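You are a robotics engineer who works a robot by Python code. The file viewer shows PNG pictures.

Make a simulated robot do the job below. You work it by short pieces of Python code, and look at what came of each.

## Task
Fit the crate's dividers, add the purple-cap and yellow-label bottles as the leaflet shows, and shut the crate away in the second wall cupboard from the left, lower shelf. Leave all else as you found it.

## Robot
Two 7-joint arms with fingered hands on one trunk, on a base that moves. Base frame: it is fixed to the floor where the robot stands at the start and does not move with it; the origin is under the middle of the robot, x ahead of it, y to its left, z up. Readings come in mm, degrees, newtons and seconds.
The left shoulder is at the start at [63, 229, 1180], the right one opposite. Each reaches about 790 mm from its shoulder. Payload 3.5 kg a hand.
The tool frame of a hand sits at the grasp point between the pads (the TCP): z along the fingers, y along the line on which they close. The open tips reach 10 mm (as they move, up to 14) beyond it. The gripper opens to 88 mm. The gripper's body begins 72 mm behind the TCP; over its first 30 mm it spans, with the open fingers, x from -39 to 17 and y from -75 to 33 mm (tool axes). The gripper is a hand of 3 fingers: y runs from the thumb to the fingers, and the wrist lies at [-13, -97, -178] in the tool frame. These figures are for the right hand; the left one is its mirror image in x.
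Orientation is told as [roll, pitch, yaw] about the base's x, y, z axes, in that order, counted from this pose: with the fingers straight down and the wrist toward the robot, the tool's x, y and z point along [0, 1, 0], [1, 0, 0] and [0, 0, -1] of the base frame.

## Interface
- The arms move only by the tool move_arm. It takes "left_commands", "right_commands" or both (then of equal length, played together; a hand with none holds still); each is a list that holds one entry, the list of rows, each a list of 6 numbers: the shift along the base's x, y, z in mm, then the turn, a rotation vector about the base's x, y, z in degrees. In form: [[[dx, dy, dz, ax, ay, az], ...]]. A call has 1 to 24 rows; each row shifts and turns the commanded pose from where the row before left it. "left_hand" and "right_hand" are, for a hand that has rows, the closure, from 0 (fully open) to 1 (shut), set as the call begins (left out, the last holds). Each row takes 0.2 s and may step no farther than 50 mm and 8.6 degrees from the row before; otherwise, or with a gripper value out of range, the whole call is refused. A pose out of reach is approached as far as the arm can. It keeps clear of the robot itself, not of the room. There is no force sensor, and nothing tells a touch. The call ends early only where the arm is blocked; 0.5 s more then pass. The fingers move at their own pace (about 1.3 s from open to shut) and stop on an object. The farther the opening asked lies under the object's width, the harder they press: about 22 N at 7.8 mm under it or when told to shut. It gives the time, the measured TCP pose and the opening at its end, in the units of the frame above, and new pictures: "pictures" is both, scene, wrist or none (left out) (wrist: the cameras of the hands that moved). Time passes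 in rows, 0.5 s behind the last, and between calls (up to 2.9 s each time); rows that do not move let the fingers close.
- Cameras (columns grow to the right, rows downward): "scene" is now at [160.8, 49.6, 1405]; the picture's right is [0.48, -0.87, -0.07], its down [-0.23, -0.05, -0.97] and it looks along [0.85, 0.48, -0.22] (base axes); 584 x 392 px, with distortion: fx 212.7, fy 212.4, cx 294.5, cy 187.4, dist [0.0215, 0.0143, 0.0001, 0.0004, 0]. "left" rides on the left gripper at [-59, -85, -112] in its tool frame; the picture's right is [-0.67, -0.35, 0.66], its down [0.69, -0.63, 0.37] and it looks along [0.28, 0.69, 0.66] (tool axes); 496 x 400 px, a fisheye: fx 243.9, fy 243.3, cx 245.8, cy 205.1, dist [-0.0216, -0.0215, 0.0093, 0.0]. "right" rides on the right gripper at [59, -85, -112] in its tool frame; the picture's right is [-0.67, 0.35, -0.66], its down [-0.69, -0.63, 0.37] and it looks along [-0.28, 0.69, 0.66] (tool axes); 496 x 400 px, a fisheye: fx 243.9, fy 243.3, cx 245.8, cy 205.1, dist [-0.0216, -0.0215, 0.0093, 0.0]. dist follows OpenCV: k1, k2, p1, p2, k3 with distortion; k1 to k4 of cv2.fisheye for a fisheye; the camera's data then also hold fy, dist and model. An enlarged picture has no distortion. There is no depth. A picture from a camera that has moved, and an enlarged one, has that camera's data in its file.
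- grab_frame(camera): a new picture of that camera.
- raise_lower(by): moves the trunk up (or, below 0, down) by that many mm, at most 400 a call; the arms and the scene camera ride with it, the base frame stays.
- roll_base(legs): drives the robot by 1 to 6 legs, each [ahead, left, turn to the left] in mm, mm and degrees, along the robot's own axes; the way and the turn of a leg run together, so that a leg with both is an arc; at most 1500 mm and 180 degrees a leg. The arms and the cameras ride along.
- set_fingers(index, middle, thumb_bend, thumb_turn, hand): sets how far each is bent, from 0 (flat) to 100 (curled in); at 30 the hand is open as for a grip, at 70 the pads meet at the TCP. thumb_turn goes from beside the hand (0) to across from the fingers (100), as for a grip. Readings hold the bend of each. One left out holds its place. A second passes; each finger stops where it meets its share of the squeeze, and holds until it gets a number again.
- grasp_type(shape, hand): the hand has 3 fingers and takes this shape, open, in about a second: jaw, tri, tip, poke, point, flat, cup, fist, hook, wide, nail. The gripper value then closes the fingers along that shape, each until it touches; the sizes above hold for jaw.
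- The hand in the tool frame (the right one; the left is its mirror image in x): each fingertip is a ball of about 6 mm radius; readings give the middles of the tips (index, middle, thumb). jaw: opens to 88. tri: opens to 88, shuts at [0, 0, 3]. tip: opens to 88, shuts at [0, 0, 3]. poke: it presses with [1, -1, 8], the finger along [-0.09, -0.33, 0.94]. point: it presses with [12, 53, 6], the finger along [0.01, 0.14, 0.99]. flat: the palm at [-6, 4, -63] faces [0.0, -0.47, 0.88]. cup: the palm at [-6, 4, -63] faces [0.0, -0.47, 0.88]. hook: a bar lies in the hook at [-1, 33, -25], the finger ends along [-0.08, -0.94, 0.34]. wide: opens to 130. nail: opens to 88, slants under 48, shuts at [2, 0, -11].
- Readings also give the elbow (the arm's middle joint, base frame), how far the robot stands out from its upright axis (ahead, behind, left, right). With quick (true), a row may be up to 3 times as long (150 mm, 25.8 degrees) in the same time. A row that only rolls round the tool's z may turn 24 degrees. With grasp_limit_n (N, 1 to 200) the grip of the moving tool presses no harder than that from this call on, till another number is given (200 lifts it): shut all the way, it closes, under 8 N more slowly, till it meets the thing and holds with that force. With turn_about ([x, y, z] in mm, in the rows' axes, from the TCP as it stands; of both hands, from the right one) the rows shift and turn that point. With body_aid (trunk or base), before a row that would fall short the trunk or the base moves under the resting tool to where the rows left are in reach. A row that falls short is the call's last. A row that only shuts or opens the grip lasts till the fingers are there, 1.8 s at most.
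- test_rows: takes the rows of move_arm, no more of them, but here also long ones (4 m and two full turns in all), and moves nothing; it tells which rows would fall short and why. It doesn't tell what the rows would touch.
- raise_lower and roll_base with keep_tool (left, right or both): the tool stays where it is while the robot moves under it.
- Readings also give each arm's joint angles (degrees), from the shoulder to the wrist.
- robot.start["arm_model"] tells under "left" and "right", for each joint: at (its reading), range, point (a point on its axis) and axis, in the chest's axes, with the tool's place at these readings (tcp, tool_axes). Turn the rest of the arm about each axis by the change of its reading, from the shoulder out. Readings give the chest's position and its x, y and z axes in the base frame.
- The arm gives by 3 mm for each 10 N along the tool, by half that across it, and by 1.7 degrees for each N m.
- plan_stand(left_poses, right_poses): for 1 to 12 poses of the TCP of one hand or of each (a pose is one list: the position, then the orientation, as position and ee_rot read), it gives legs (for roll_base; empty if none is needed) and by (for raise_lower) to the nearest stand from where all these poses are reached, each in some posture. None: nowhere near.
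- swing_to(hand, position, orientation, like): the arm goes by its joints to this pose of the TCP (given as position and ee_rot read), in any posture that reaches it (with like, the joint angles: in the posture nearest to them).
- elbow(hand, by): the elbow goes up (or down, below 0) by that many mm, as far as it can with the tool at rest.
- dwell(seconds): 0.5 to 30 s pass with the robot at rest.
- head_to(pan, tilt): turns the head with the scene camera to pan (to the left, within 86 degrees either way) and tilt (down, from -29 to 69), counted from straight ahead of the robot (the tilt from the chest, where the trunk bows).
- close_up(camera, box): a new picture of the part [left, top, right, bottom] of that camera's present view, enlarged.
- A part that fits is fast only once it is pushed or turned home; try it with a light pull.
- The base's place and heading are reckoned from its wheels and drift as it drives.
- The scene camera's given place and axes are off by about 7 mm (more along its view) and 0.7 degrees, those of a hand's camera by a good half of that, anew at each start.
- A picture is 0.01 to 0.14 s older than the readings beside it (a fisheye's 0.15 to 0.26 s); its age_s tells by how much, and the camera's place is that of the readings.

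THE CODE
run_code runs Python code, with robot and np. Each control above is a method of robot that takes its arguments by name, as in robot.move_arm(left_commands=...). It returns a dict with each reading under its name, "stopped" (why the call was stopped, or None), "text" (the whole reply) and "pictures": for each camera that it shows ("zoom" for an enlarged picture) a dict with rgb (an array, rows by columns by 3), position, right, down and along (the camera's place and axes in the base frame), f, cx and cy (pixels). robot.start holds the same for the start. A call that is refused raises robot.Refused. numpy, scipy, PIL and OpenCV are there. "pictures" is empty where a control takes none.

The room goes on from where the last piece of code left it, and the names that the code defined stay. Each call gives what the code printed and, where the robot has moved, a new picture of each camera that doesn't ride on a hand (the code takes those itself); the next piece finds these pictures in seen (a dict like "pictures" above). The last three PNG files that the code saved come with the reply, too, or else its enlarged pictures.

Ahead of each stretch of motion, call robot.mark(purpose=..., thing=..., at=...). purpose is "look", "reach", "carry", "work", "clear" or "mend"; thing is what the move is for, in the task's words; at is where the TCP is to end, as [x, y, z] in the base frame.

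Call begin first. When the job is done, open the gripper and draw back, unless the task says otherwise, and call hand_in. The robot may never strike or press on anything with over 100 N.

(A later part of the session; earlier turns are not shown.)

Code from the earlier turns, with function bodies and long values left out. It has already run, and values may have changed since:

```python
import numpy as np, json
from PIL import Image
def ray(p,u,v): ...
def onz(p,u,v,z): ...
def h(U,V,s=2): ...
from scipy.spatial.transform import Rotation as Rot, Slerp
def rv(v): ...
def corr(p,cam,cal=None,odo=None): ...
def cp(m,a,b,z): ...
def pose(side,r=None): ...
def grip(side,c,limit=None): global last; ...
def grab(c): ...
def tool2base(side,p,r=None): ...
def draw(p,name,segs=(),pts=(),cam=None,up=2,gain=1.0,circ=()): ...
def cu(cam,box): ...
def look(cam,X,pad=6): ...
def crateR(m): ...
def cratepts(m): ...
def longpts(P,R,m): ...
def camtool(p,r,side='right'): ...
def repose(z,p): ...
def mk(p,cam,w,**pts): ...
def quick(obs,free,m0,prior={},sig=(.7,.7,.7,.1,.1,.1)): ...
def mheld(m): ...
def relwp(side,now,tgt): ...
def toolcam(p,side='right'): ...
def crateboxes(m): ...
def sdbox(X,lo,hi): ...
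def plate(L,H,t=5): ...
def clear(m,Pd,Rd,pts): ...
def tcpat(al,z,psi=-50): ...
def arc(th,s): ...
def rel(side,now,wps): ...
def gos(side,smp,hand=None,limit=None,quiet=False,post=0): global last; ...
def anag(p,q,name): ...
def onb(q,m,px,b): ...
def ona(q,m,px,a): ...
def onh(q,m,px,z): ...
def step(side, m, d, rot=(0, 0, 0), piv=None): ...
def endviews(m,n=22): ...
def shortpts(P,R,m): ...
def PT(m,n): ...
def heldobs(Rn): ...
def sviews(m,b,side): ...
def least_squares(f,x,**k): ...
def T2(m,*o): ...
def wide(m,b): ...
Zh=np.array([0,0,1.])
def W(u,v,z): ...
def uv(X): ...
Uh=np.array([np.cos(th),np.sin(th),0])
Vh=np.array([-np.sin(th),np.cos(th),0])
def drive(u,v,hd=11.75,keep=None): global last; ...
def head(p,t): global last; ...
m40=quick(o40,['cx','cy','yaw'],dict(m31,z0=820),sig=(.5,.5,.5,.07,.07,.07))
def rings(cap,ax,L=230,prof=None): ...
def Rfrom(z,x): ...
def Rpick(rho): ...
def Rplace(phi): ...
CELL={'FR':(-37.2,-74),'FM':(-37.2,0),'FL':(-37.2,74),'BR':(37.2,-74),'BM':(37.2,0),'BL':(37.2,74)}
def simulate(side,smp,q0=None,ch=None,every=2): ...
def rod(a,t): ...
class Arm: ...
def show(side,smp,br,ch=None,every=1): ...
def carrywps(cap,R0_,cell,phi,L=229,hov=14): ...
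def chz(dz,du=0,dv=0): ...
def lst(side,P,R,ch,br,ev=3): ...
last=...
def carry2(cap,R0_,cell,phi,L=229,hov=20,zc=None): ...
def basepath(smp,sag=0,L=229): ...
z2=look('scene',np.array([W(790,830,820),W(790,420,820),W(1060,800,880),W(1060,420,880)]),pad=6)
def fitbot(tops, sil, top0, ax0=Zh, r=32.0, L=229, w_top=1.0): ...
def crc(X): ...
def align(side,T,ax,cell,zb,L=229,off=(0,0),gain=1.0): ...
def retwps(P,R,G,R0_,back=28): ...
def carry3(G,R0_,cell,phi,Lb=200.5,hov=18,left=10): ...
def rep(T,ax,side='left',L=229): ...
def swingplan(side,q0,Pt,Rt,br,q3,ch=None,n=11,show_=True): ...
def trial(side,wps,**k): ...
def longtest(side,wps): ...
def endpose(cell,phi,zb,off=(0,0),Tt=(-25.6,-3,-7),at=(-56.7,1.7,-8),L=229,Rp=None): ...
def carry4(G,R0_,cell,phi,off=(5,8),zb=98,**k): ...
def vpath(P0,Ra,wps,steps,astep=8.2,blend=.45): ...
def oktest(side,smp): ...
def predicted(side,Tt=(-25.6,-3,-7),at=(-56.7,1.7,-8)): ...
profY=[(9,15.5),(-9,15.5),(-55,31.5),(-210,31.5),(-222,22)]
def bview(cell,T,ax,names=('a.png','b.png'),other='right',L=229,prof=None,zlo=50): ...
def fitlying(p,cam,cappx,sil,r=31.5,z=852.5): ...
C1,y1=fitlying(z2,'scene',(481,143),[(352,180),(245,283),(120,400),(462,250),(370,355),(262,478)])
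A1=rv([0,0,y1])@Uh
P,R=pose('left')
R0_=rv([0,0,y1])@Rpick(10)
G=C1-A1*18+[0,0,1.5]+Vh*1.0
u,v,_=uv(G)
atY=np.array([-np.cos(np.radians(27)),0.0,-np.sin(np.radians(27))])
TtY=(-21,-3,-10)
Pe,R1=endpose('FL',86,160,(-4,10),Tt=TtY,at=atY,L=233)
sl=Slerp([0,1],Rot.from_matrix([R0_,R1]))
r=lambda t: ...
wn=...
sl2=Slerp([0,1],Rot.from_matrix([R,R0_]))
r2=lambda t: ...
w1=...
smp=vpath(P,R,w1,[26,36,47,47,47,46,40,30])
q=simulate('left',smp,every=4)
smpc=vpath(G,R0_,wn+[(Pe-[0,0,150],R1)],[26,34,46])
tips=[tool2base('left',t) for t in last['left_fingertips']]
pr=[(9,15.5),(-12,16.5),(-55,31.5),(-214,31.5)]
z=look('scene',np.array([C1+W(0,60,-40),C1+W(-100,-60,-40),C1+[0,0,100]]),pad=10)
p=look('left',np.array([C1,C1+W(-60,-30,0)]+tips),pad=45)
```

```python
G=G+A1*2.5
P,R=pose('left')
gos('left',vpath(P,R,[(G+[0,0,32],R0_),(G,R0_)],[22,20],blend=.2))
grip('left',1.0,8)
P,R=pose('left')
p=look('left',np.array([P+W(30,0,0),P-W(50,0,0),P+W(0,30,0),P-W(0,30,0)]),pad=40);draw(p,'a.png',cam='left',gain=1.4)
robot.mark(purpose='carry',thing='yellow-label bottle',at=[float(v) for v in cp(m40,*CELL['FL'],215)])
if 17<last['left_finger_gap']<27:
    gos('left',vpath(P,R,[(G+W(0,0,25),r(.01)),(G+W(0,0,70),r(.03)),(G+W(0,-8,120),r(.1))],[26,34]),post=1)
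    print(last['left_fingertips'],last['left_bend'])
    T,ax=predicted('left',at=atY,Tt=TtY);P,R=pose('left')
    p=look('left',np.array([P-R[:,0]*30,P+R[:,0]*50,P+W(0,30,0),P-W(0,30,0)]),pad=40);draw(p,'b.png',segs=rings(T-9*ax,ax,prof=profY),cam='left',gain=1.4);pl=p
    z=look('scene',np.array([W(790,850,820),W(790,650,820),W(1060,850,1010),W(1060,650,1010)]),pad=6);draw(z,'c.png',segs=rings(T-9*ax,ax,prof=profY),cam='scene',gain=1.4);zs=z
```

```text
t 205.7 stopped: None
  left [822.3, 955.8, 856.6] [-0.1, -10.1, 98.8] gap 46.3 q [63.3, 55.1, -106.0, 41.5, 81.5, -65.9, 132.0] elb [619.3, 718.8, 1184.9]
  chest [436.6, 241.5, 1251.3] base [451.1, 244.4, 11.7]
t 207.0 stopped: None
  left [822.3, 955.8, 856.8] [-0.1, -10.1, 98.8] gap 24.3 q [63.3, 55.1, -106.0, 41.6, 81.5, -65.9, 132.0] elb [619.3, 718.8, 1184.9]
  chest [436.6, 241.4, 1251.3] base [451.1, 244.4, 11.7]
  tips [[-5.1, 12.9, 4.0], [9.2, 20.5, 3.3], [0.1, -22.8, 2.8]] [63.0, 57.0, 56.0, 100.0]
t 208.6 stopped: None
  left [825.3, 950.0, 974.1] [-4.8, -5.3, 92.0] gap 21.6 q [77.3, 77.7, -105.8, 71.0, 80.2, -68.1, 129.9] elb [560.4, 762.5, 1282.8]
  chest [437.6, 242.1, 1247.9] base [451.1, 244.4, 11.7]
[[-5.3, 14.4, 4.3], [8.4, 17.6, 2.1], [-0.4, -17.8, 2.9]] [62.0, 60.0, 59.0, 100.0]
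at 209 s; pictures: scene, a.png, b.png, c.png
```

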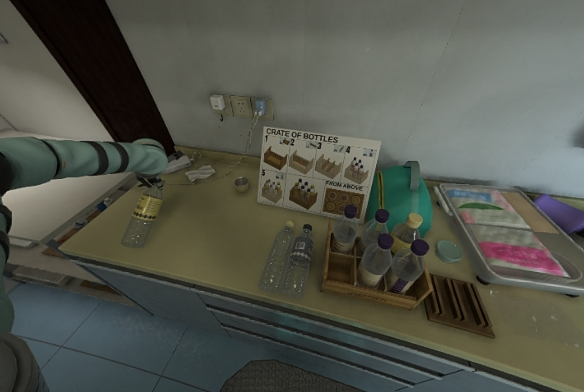

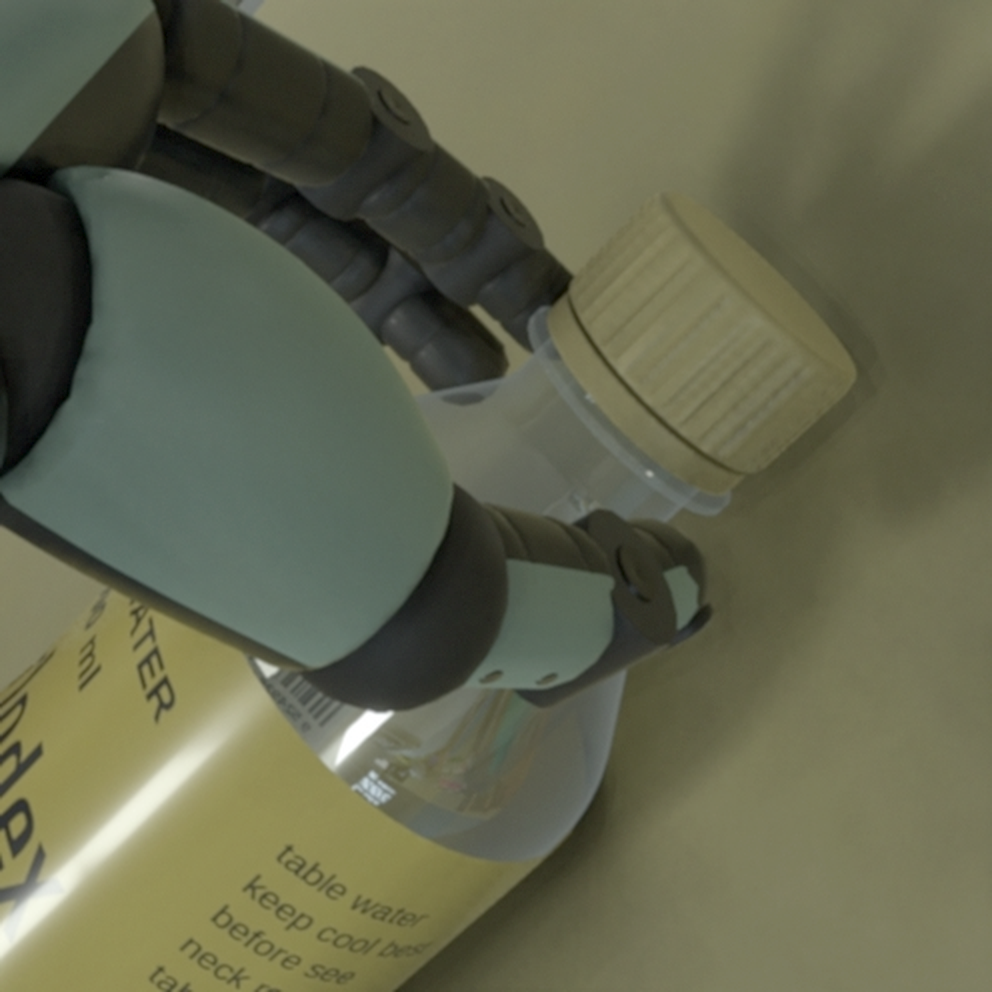

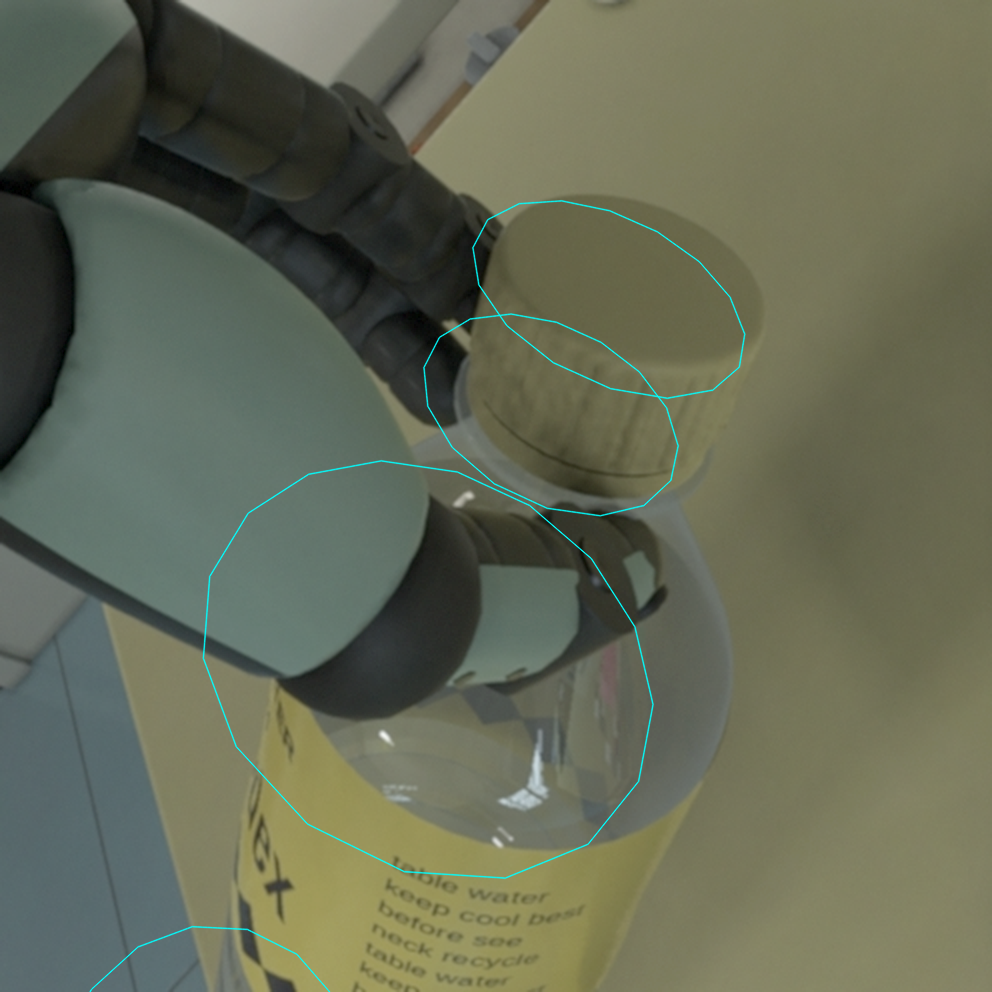

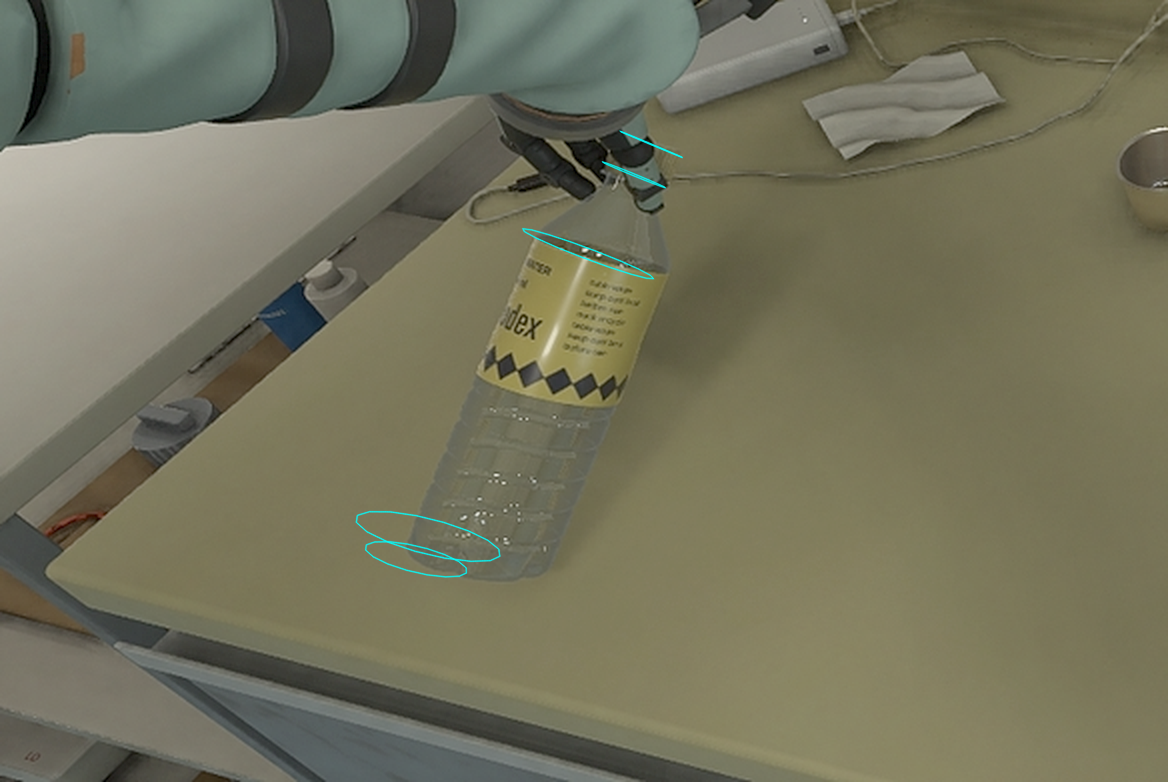

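```python
atY=np.array([-np.cos(np.radians(39.5)),-0.01,-np.sin(np.radians(39.5))]);TtY=(-20,-3,-12)
Pe,R1=endpose('FL',88,160,(-4,12),Tt=TtY,at=atY,L=233)
sl=Slerp([0,1],Rot.from_matrix([R0_,R1]));r=lambda t:sl(t).as_matrix()
wn=[(W(u-2,v-25,1050),r(.2)),(W(u-10,v-110,1120),r(.44)),(W(965,480,1175),r(.76)),(W(925,290,Pe[2]+3),r(.97)),(Pe,R1)]
P,R=pose('left');smp=vpath(P,R,wn,[38,46,47,47,42])
print(np.array([np.r_[uv(p_-R_@atY*209),uv(p_)] for p_,R_ in smp[::2]]).round(0))
longtest('left',wn+[(Pe-[0,0,152],R1)])
if oktest('left',smp):
    gos('left',smp,post=2);print(last['left_fingertips'],last['left_bend'])
    T,ax=predicted('left',at=atY,Tt=TtY);zs,zr=bview('FL',T,ax,L=233,prof=profY,zlo=90)
```

```text
[[ 858.  801.  845. 1000.  758.  992.]
 [ 869.  786.  902.  995.  732. 1060.]
 [ 892.  733.  932.  990.  675. 1107.]
 [ 911.  648.  950.  980.  595. 1140.]
 [ 927.  547.  966.  968.  506. 1167.]
 [ 929.  443.  975.  952.  416. 1181.]
 [ 924.  337.  981.  933.  326. 1190.]
 [ 913.  244.  983.  916.  241. 1192.]
 [ 900.  160.  981.  900.  159. 1190.]]
6 every row is in reach
18 every row is in reach
t 213.8 stopped: None
  left [848.3, 315.8, 1189.5] [-50.5, 0.7, 13.8] gap 19.6 q [96.4, 63.5, -80.2, 135.5, 57.9, -56.1, 154.1] elb [639.4, 708.1, 1341.9]
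  chest [438.9, 241.4, 1246.3] base [451.1, 244.4, 11.7]
[[-5.4, 12.5, 3.1], [8.7, 14.8, 3.0], [0.2, -19.0, 1.7]] [63.0, 62.0, 59.0, 100.0]
at 214 s; pictures: scene, a.png, b.png
```

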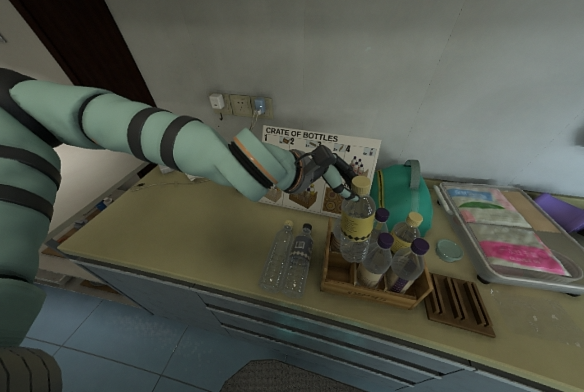

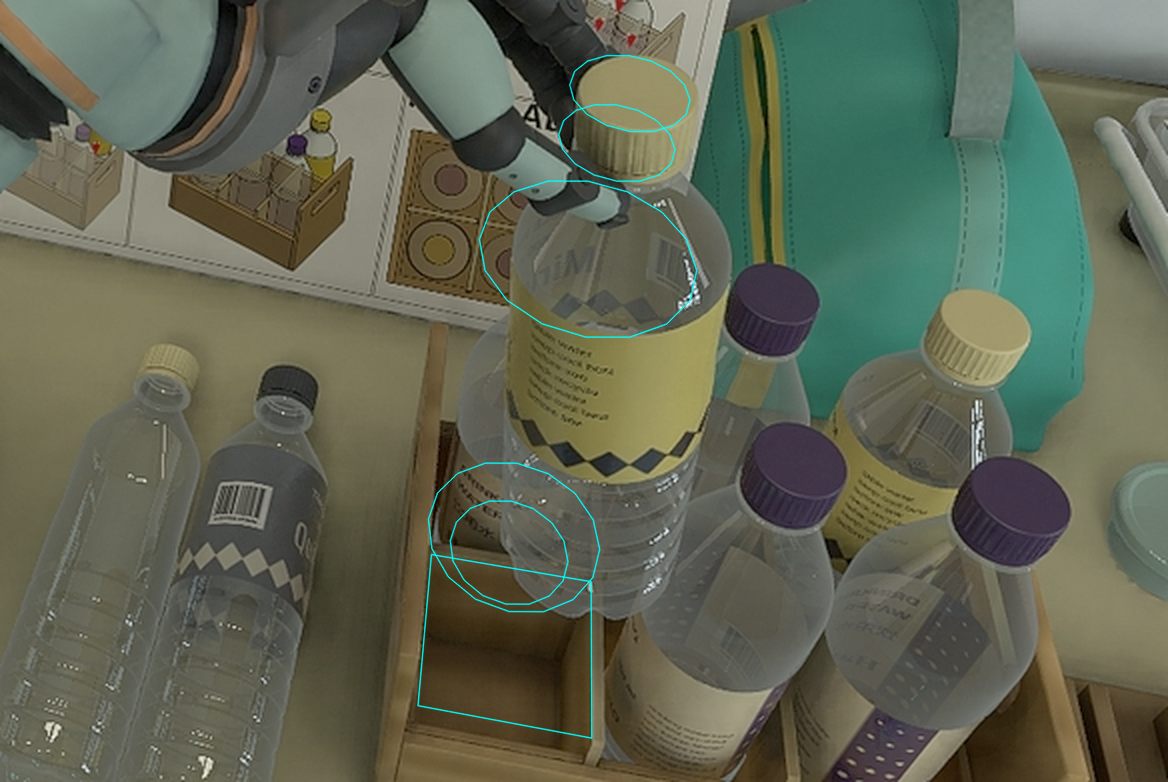

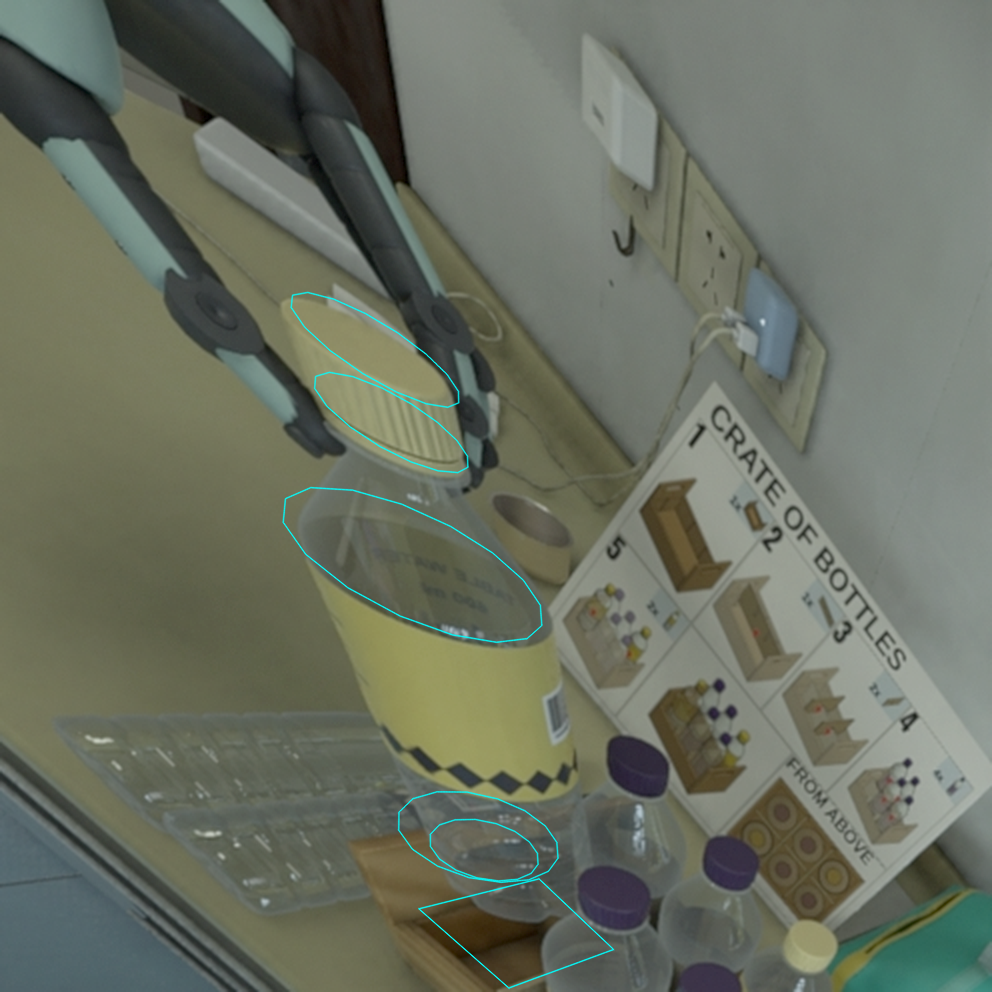

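```python
a0=Zh+0.14*Vh;a0/=np.linalg.norm(a0)
T,ax=fitbot([(zs,'scene',636,91),(zr,'right',367,352)],[(zs,'scene',510,290),(zs,'scene',506,400),(zs,'scene',505,520),(zs,'scene',727,290),(zs,'scene',708,410),(zr,'right',305,552),(zr,'right',378,720),(zr,'right',553,630),(zr,'right',576,760)],T,ax0=a0,r=31.5)
rep(T,ax,L=233)
draw(zs,'c.png',segs=rings(T-9*ax,ax,231,profY),cam='scene',gain=1.4)
w2,T2_,ax2=align('left',T,ax,'FL',148,L=233,off=(-1,1),gain=1.08);w3,_,_=align('left',T,ax,'FL',8,L=233,gain=1.08)
if longtest('left',[w2,w3]) and abs(crc(T)[1]-86)<8:
    P,R=pose('left');gos('left',vpath(P,R,[w2],[14],astep=3.5),post=2)
    zs,zr=bview('FL',T2_,Zh,L=233,prof=profY,zlo=90);print(last['left_fingertips'])
```

```text
res [-1.  -0.  -1.2  0.9  0.4  1.2 -0.6  0.1 -0.3 -0.8 -0.1 -0.6 -0.1 -0.8 -0.1 -0.  -0.   0. ]
top [-45.6  83.  393.5] base [-42.6  54.1 162.3] tilt [-0.7  7.1] top in tool [-21.4  -5.8 -11.7] axis in tool [-39.3  -1.6 -41.6]
2 every row is in reach
t 215.1 stopped: None
  left [858.6, 311.7, 1177.5] [-42.9, 1.5, 13.7] gap 19.6 q [101.5, 59.6, -83.6, 131.2, 66.7, -59.3, 148.6] elb [650.4, 688.1, 1355.2]
  chest [438.9, 241.4, 1246.3] base [451.1, 244.4, 11.7]
[[-5.4, 12.5, 3.1], [8.7, 14.8, 3.0], [0.2, -19.0, 1.7]]
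at 215 s; pictures: scene, c.png, a.png, b.png
```

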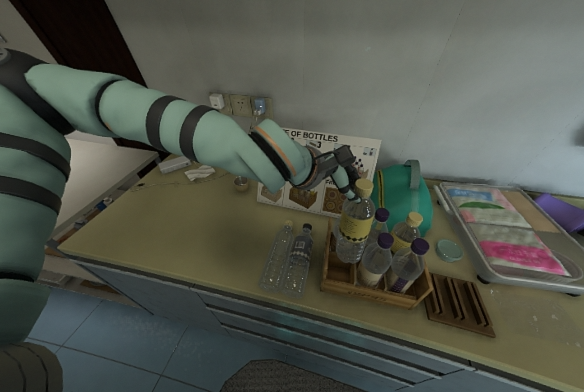

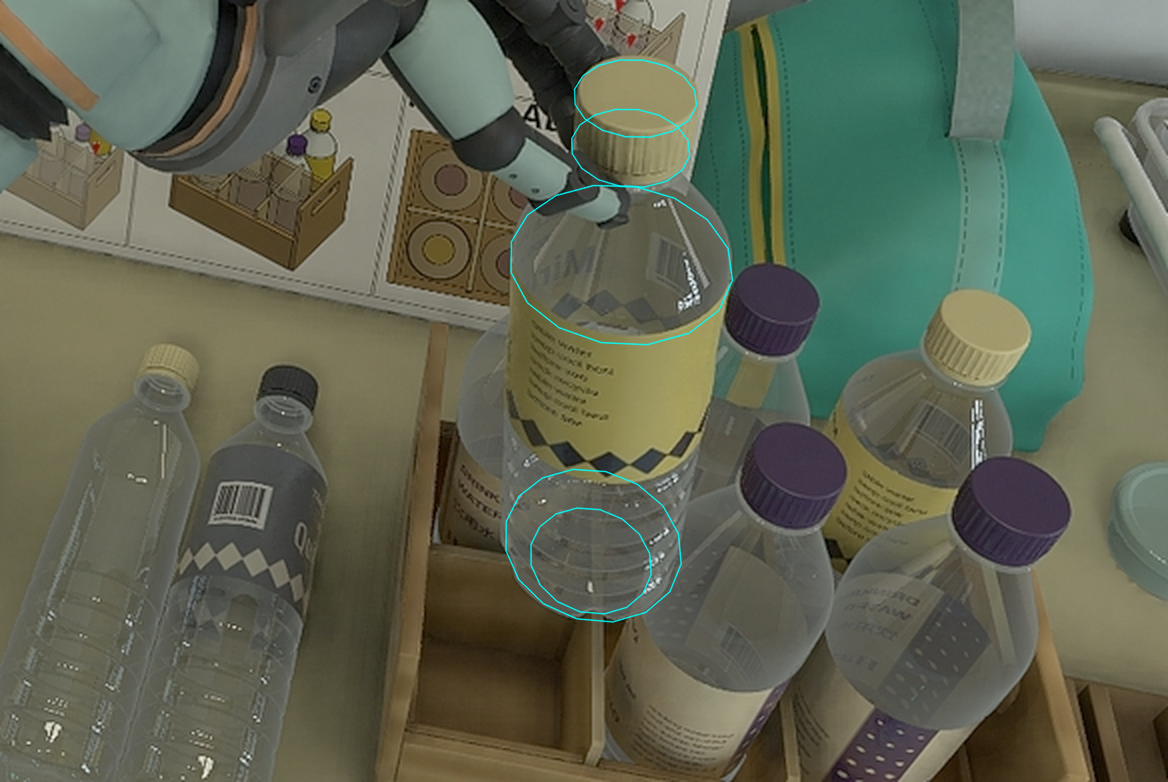

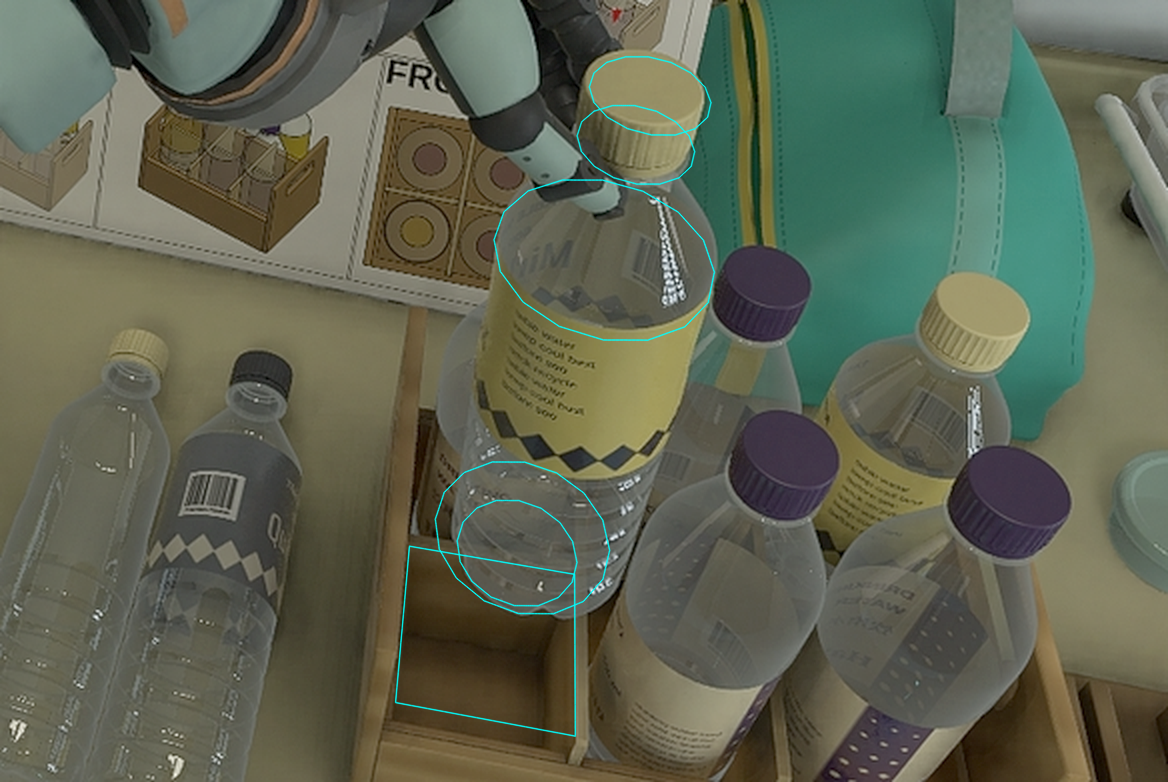

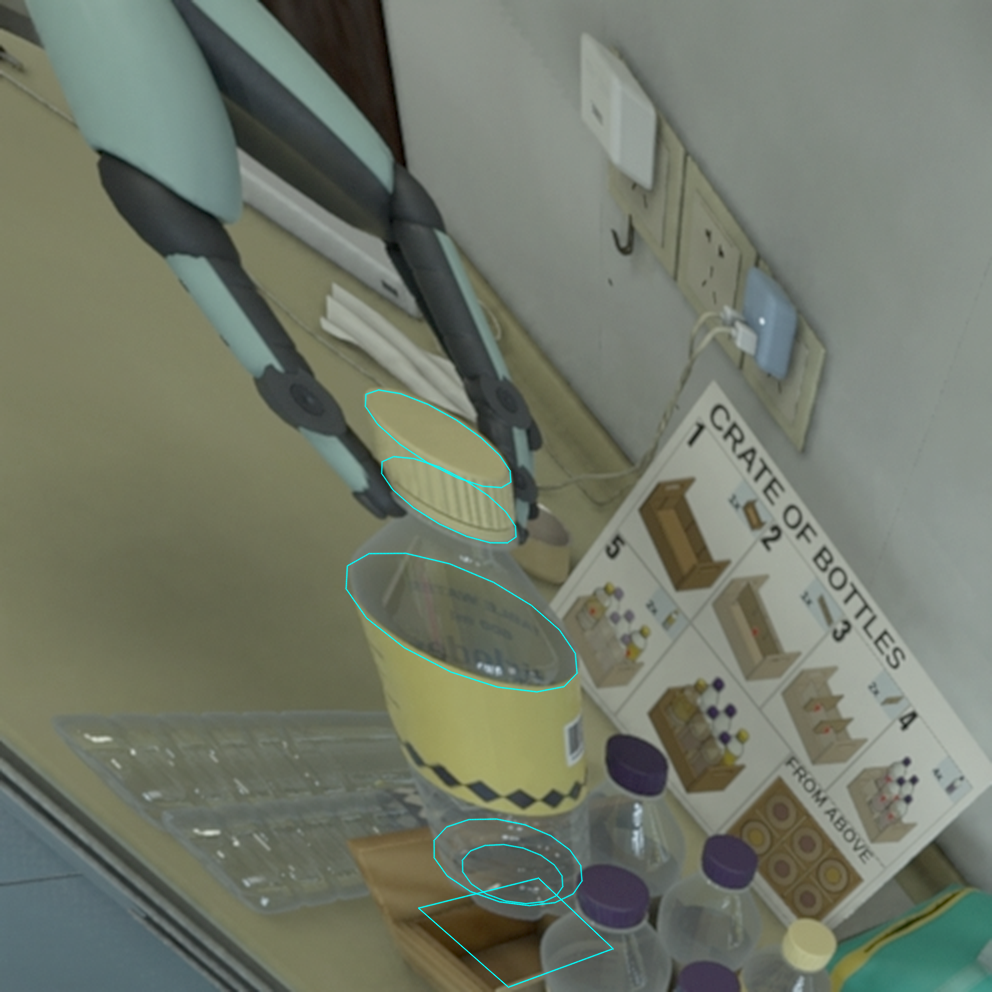

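```python
a0=Zh+0.04*Vh;a0/=np.linalg.norm(a0)
T,ax=fitbot([(zs,'scene',643,88),(zr,'right',439,438)],[(zs,'scene',492,277),(zs,'scene',477,378),(zs,'scene',455,505),(zs,'scene',709,292),(zs,'scene',678,410),(zs,'scene',630,555),(zr,'right',349,597),(zr,'right',398,735),(zr,'right',579,680),(zr,'right',587,785)],T2_,ax0=a0,r=31.5)
rep(T,ax,L=233)
w1_,_,_=align('left',T,ax,'FL',143,L=233,off=(0,0));w2,T2_,ax2=align('left',T,ax,'FL',90,L=233,off=(0,0))
P,R=pose('left');gos('left',vpath(P,R,[w1_,w2],[8,22],astep=2,blend=.2),post=2)
zs,zr=bview('FL',T2_,ax2,L=233,prof=profY,zlo=60);print(last['left_fingertips'])
```

```text
res [-0.6 -0.1 -0.8  0.2  0.4  0.7 -0.6 -0.7  0.2 -1.3  0.3 -0.3  0.5  0.2 -0.5  0.5 -0.   0.   0. ]
top [-37.5  74.5 381.2] base [-38.   65.4 148.4] tilt [0.1 2.2] top in tool [-20.8  -7.  -12.8] axis in tool [-37.3  -1.4 -43.4]
t 216.8 stopped: None
  left [857.0, 311.7, 1120.3] [-40.3, 1.4, 13.7] gap 19.6 q [94.3, 55.3, -87.4, 131.0, 55.9, -61.9, 152.4] elb [666.6, 681.4, 1324.5]
  chest [438.2, 240.7, 1250.5] base [451.1, 244.4, 11.7]
[[-5.4, 12.5, 3.1], [8.7, 14.8, 3.0], [0.2, -19.0, 1.7]]
at 217 s; pictures: scene, a.png, b.png
```

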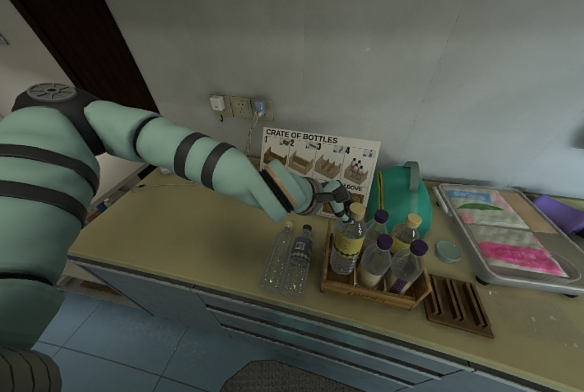

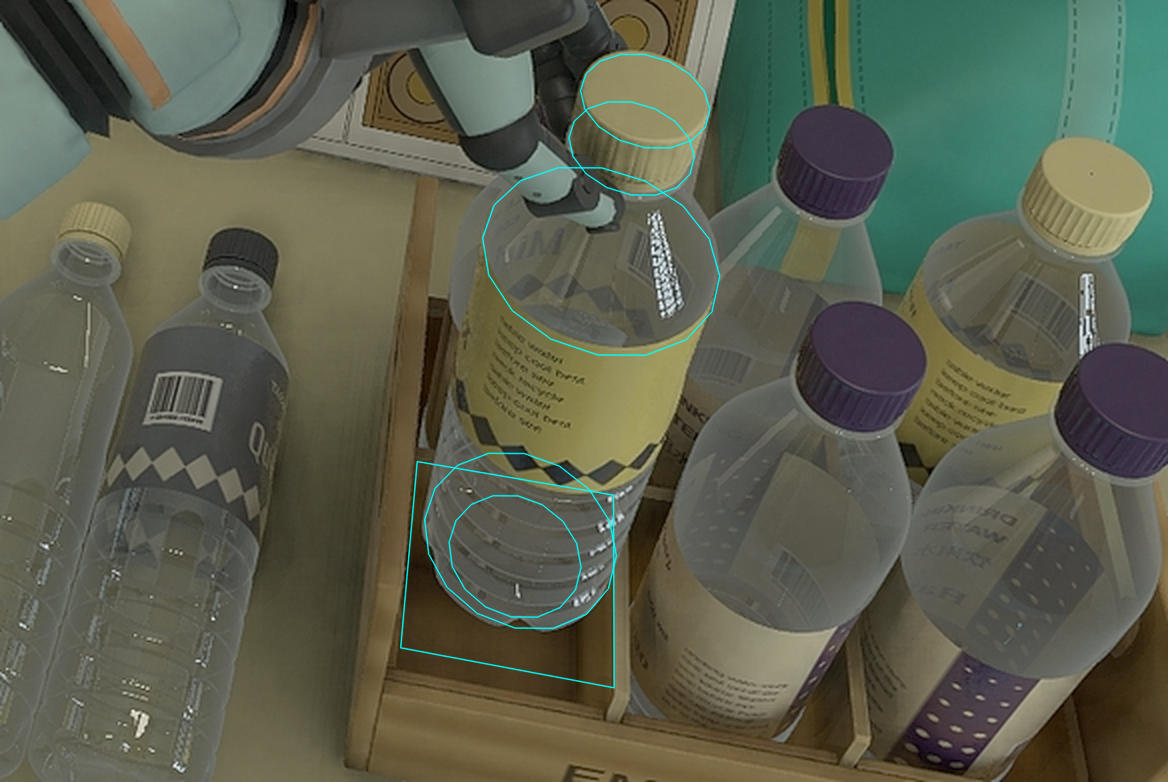

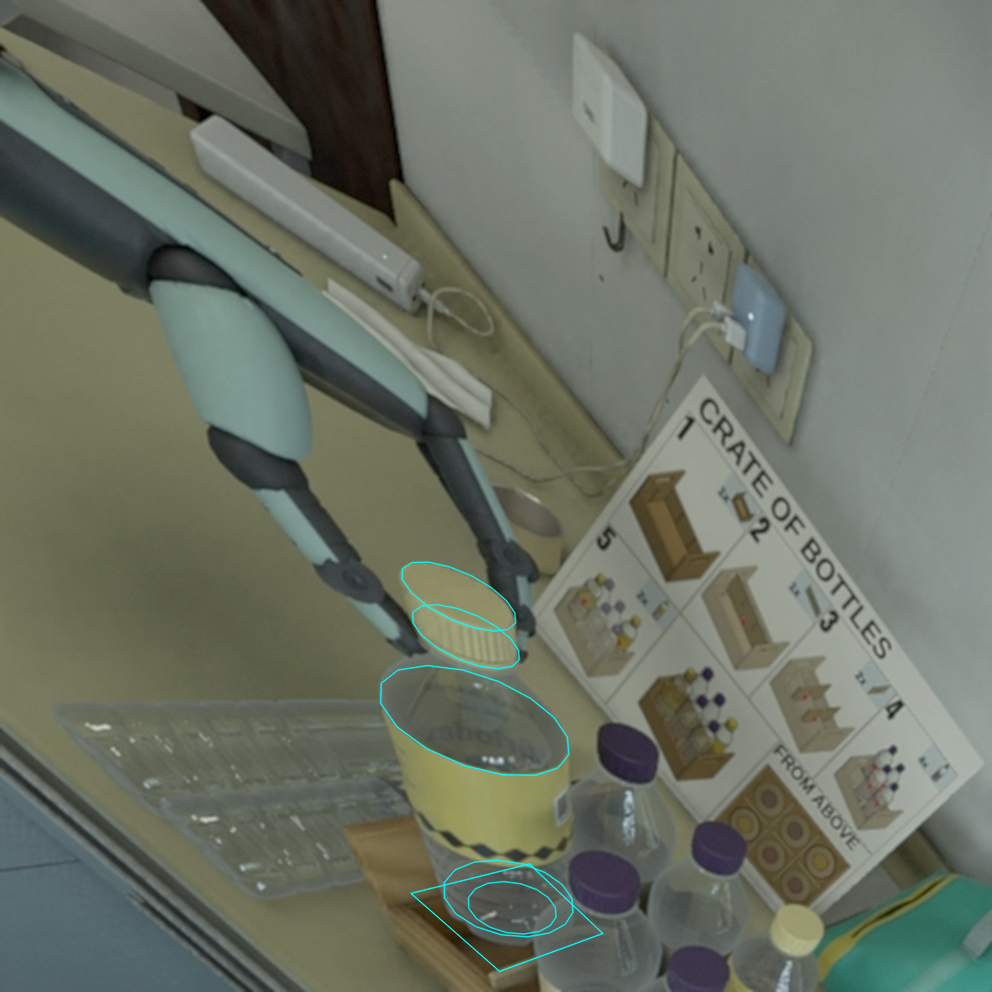

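```python
P,R=pose('left')
gos('left',vpath(P,R,[(P+[0,0,-30.],R),(P+[0,0,-82.5],R)],[13,20]),post=1)
zs,zr=bview('FL',T2_+[0,0,-82.5],ax2,L=233,prof=profY,zlo=60);print(last['left_fingertips'])
```

```text
t 219.1 stopped: None
  left [858.3, 311.3, 1035.6] [-40.4, 1.5, 13.7] gap 17.1 q [80.4, 49.7, -89.3, 127.1, 40.4, -63.0, 154.0] elb [675.1, 677.0, 1249.7]
  chest [438.2, 240.6, 1250.5] base [451.1, 244.4, 11.7]
[[-4.9, 13.5, 4.6], [8.7, 14.8, 3.0], [-0.2, -19.6, 3.2]]
at 219 s; pictures: scene, a.png, b.png
```

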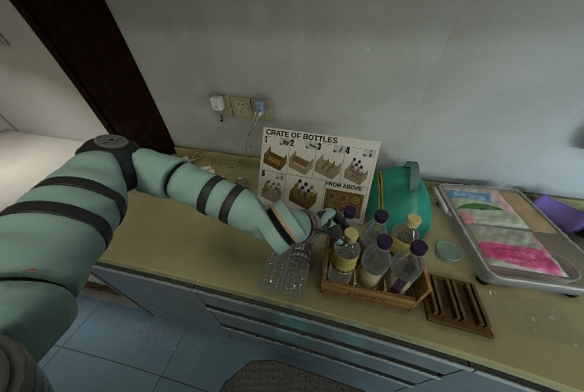

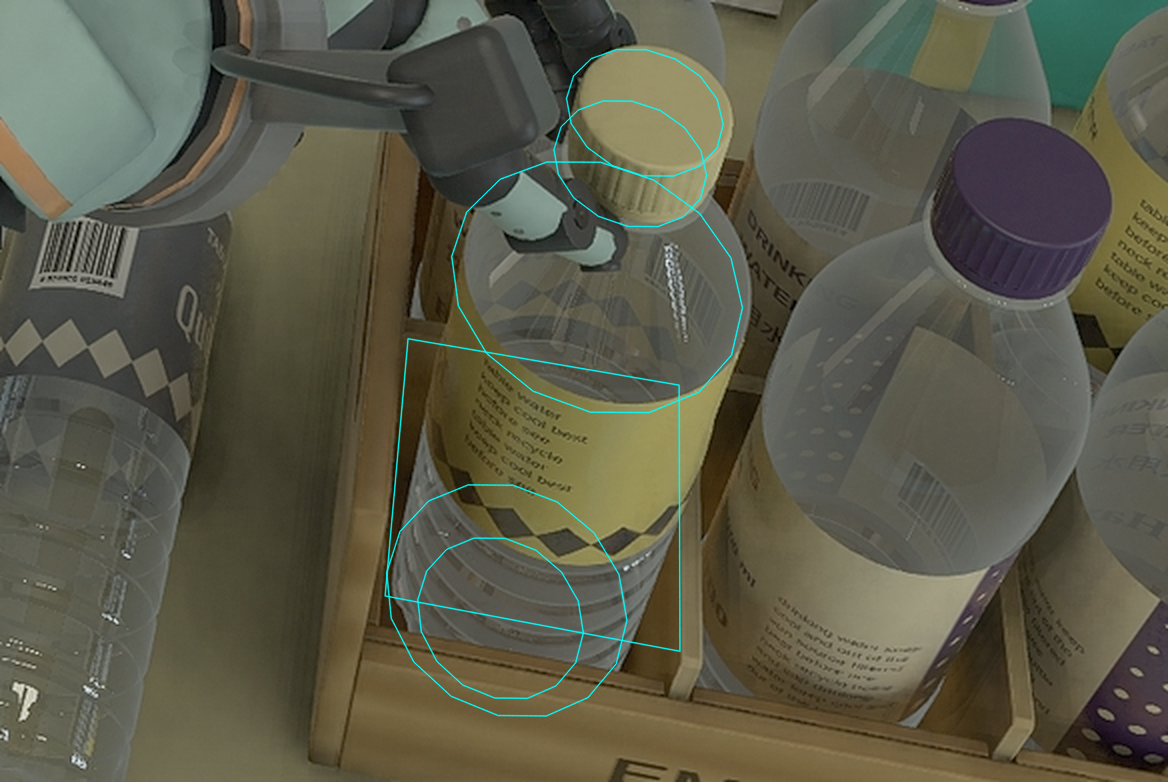

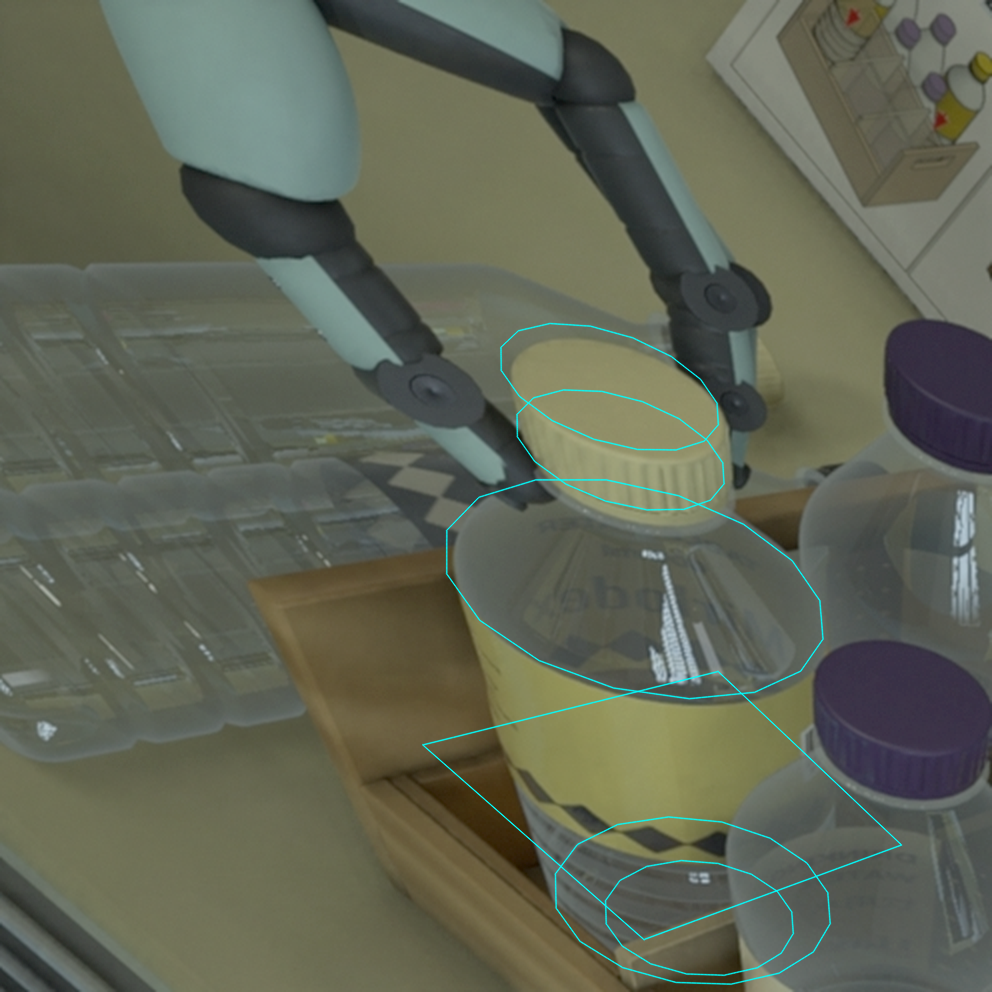

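```python
P,R=pose('left')
Q=P-R[:,2]*70+W(0,20,0)
robot.mark(purpose='clear',thing='yellow-label bottle',at=[float(v) for v in Q])
grip('left',0.51,8)
P,R=pose('left')
gos('left',vpath(P,R,[(P-R[:,2]*35,R),(Q,R)],[22,34]),post=1)
zc1=look('scene',np.array([cp(m40,a,b,z) for a in (-85,85) for b in (-125,125) for z in (0,245)]),pad=5);draw(zc1,'a.png',pts=[cp(m40,*CELL[c],235) for c in CELL],cam='scene',gain=1.4)
zc2=look('right',np.array([cp(m40,a,b,z) for a in (-85,85) for b in (-125,125) for z in (0,245)]),pad=5);draw(zc2,'b.png',pts=[cp(m40,*CELL[c],235) for c in CELL],cam='right',gain=1.4)
robot.mark(purpose='look',thing='second wall cupboard from the left',at=[float(v) for v in pose('left')[0]])
head(12,-5)
ps=grab('scene');draw(ps,'c.png',cam='scene',gain=1.3);print(uv(ps['position']))
```

```text
t 220.4 stopped: None
  left [858.3, 311.4, 1035.7] [-40.3, 1.4, 13.8] gap 42.8 q [80.4, 49.7, -89.3, 127.1, 40.3, -63.0, 154.1] elb [675.1, 677.0, 1249.7]
  chest [438.1, 240.7, 1250.5] base [451.1, 244.4, 11.7]
  tips [[-4.8, 27.4, 3.0], [10.5, 27.0, 3.0], [-0.1, -29.3, 1.9]] [51.0, 51.0, 52.0, 100.0]
t 222.0 stopped: None
  left [845.0, 375.9, 1088.1] [-40.5, 1.4, 13.7] gap 42.9 q [85.1, 67.0, -87.7, 134.8, 48.1, -53.6, 144.2] elb [617.5, 728.1, 1302.1]
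  chest [438.0, 240.9, 1250.5] base [451.1, 244.4, 11.7]
[ 604.8  165.9 1538.4]
at 223 s; pictures: scene, a.png, b.png, c.png
```

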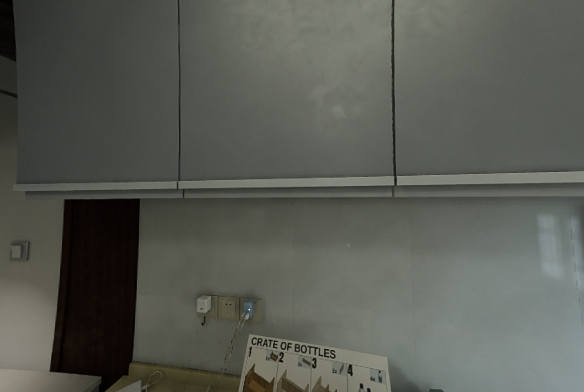

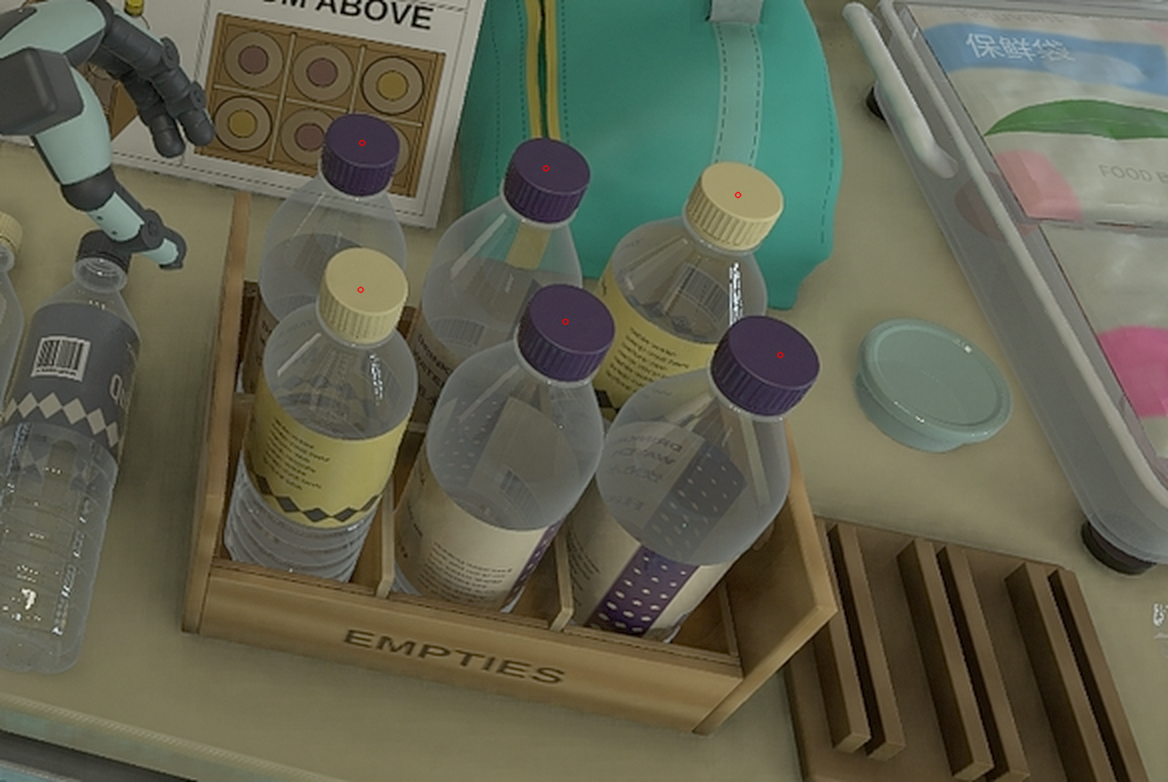

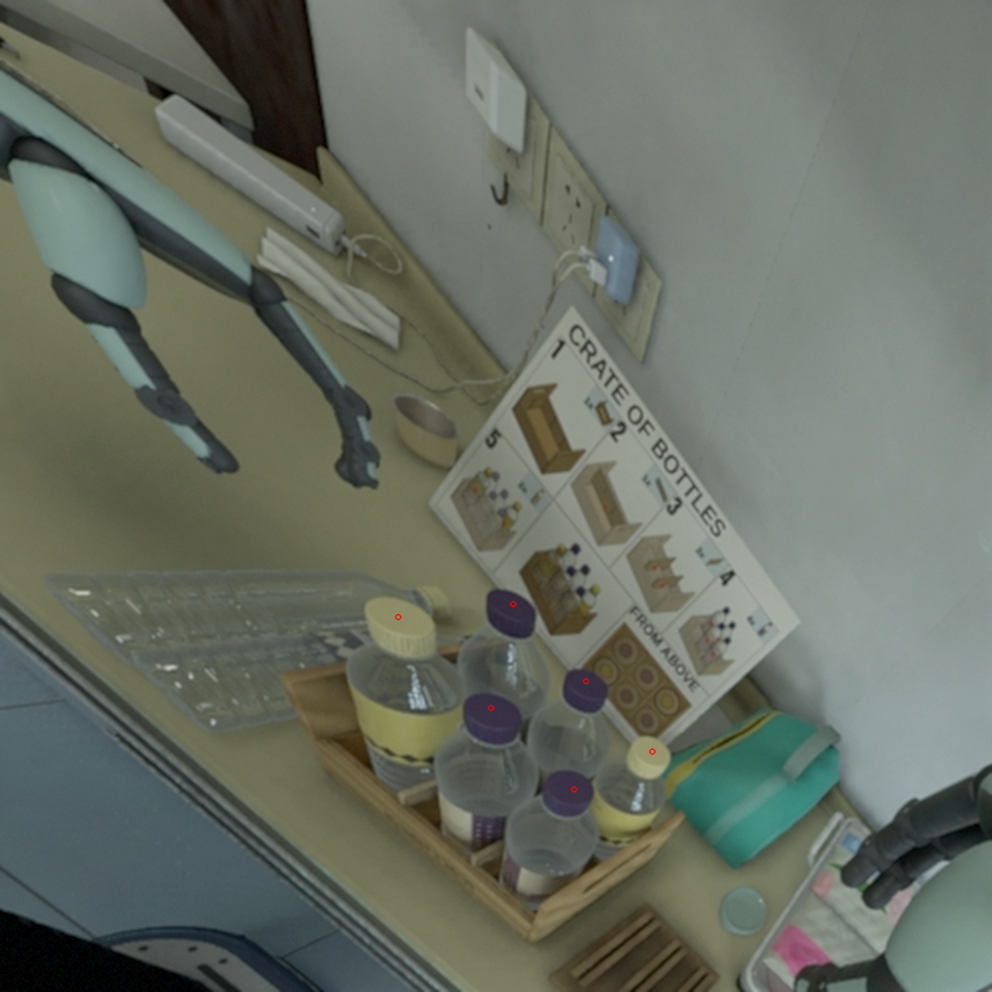

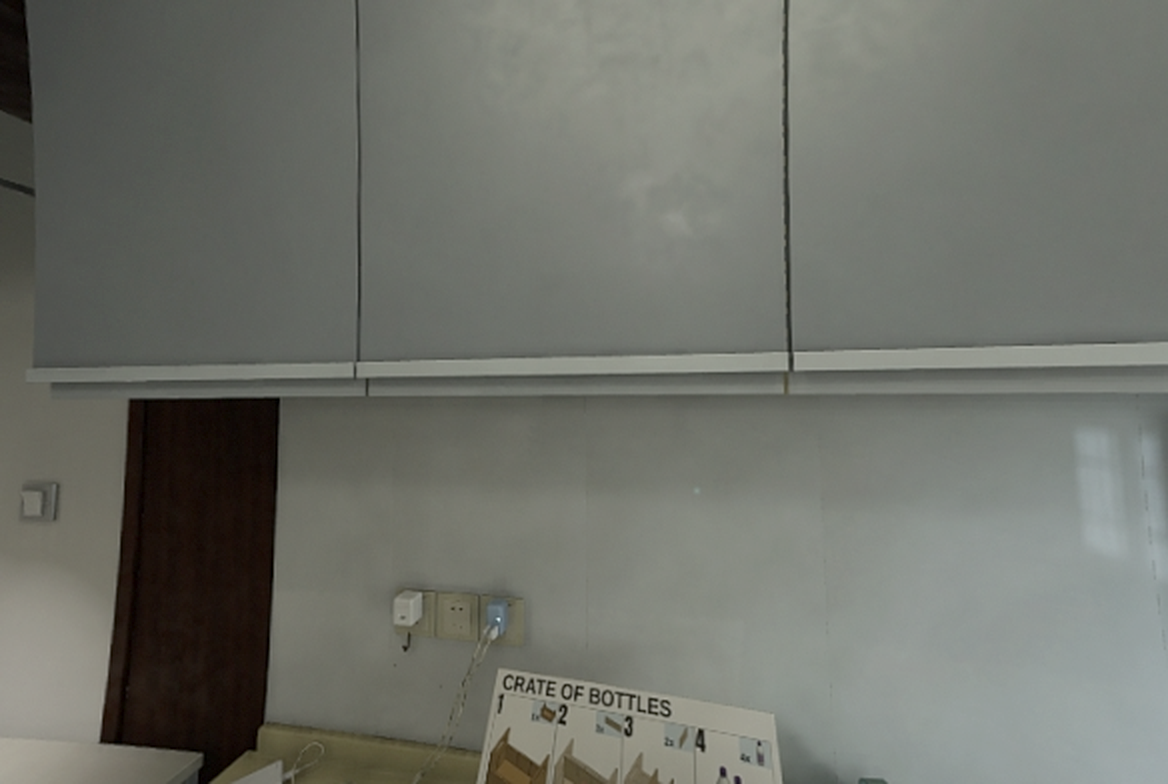

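```python
zA=cu('scene',[150,165,215,208]);draw(zA,'a.png',gain=1.4)
zB=cu('scene',[362,162,427,205]);draw(zB,'b.png',gain=1.4)
pl=grab('left');pr_=grab('right')
im=np.hstack([draw(pl,None,gain=1.4,up=2),draw(pr_,None,gain=1.4,up=2)]);Image.fromarray(im).save('c.png')
print(uv(pl['position']),uv(pr_['position']))
```

```text
[ 821.3  220.9 1214.7] [ 760.  -139.4 1373.2]
at 223 s; pictures: a.png, b.png, c.png
```

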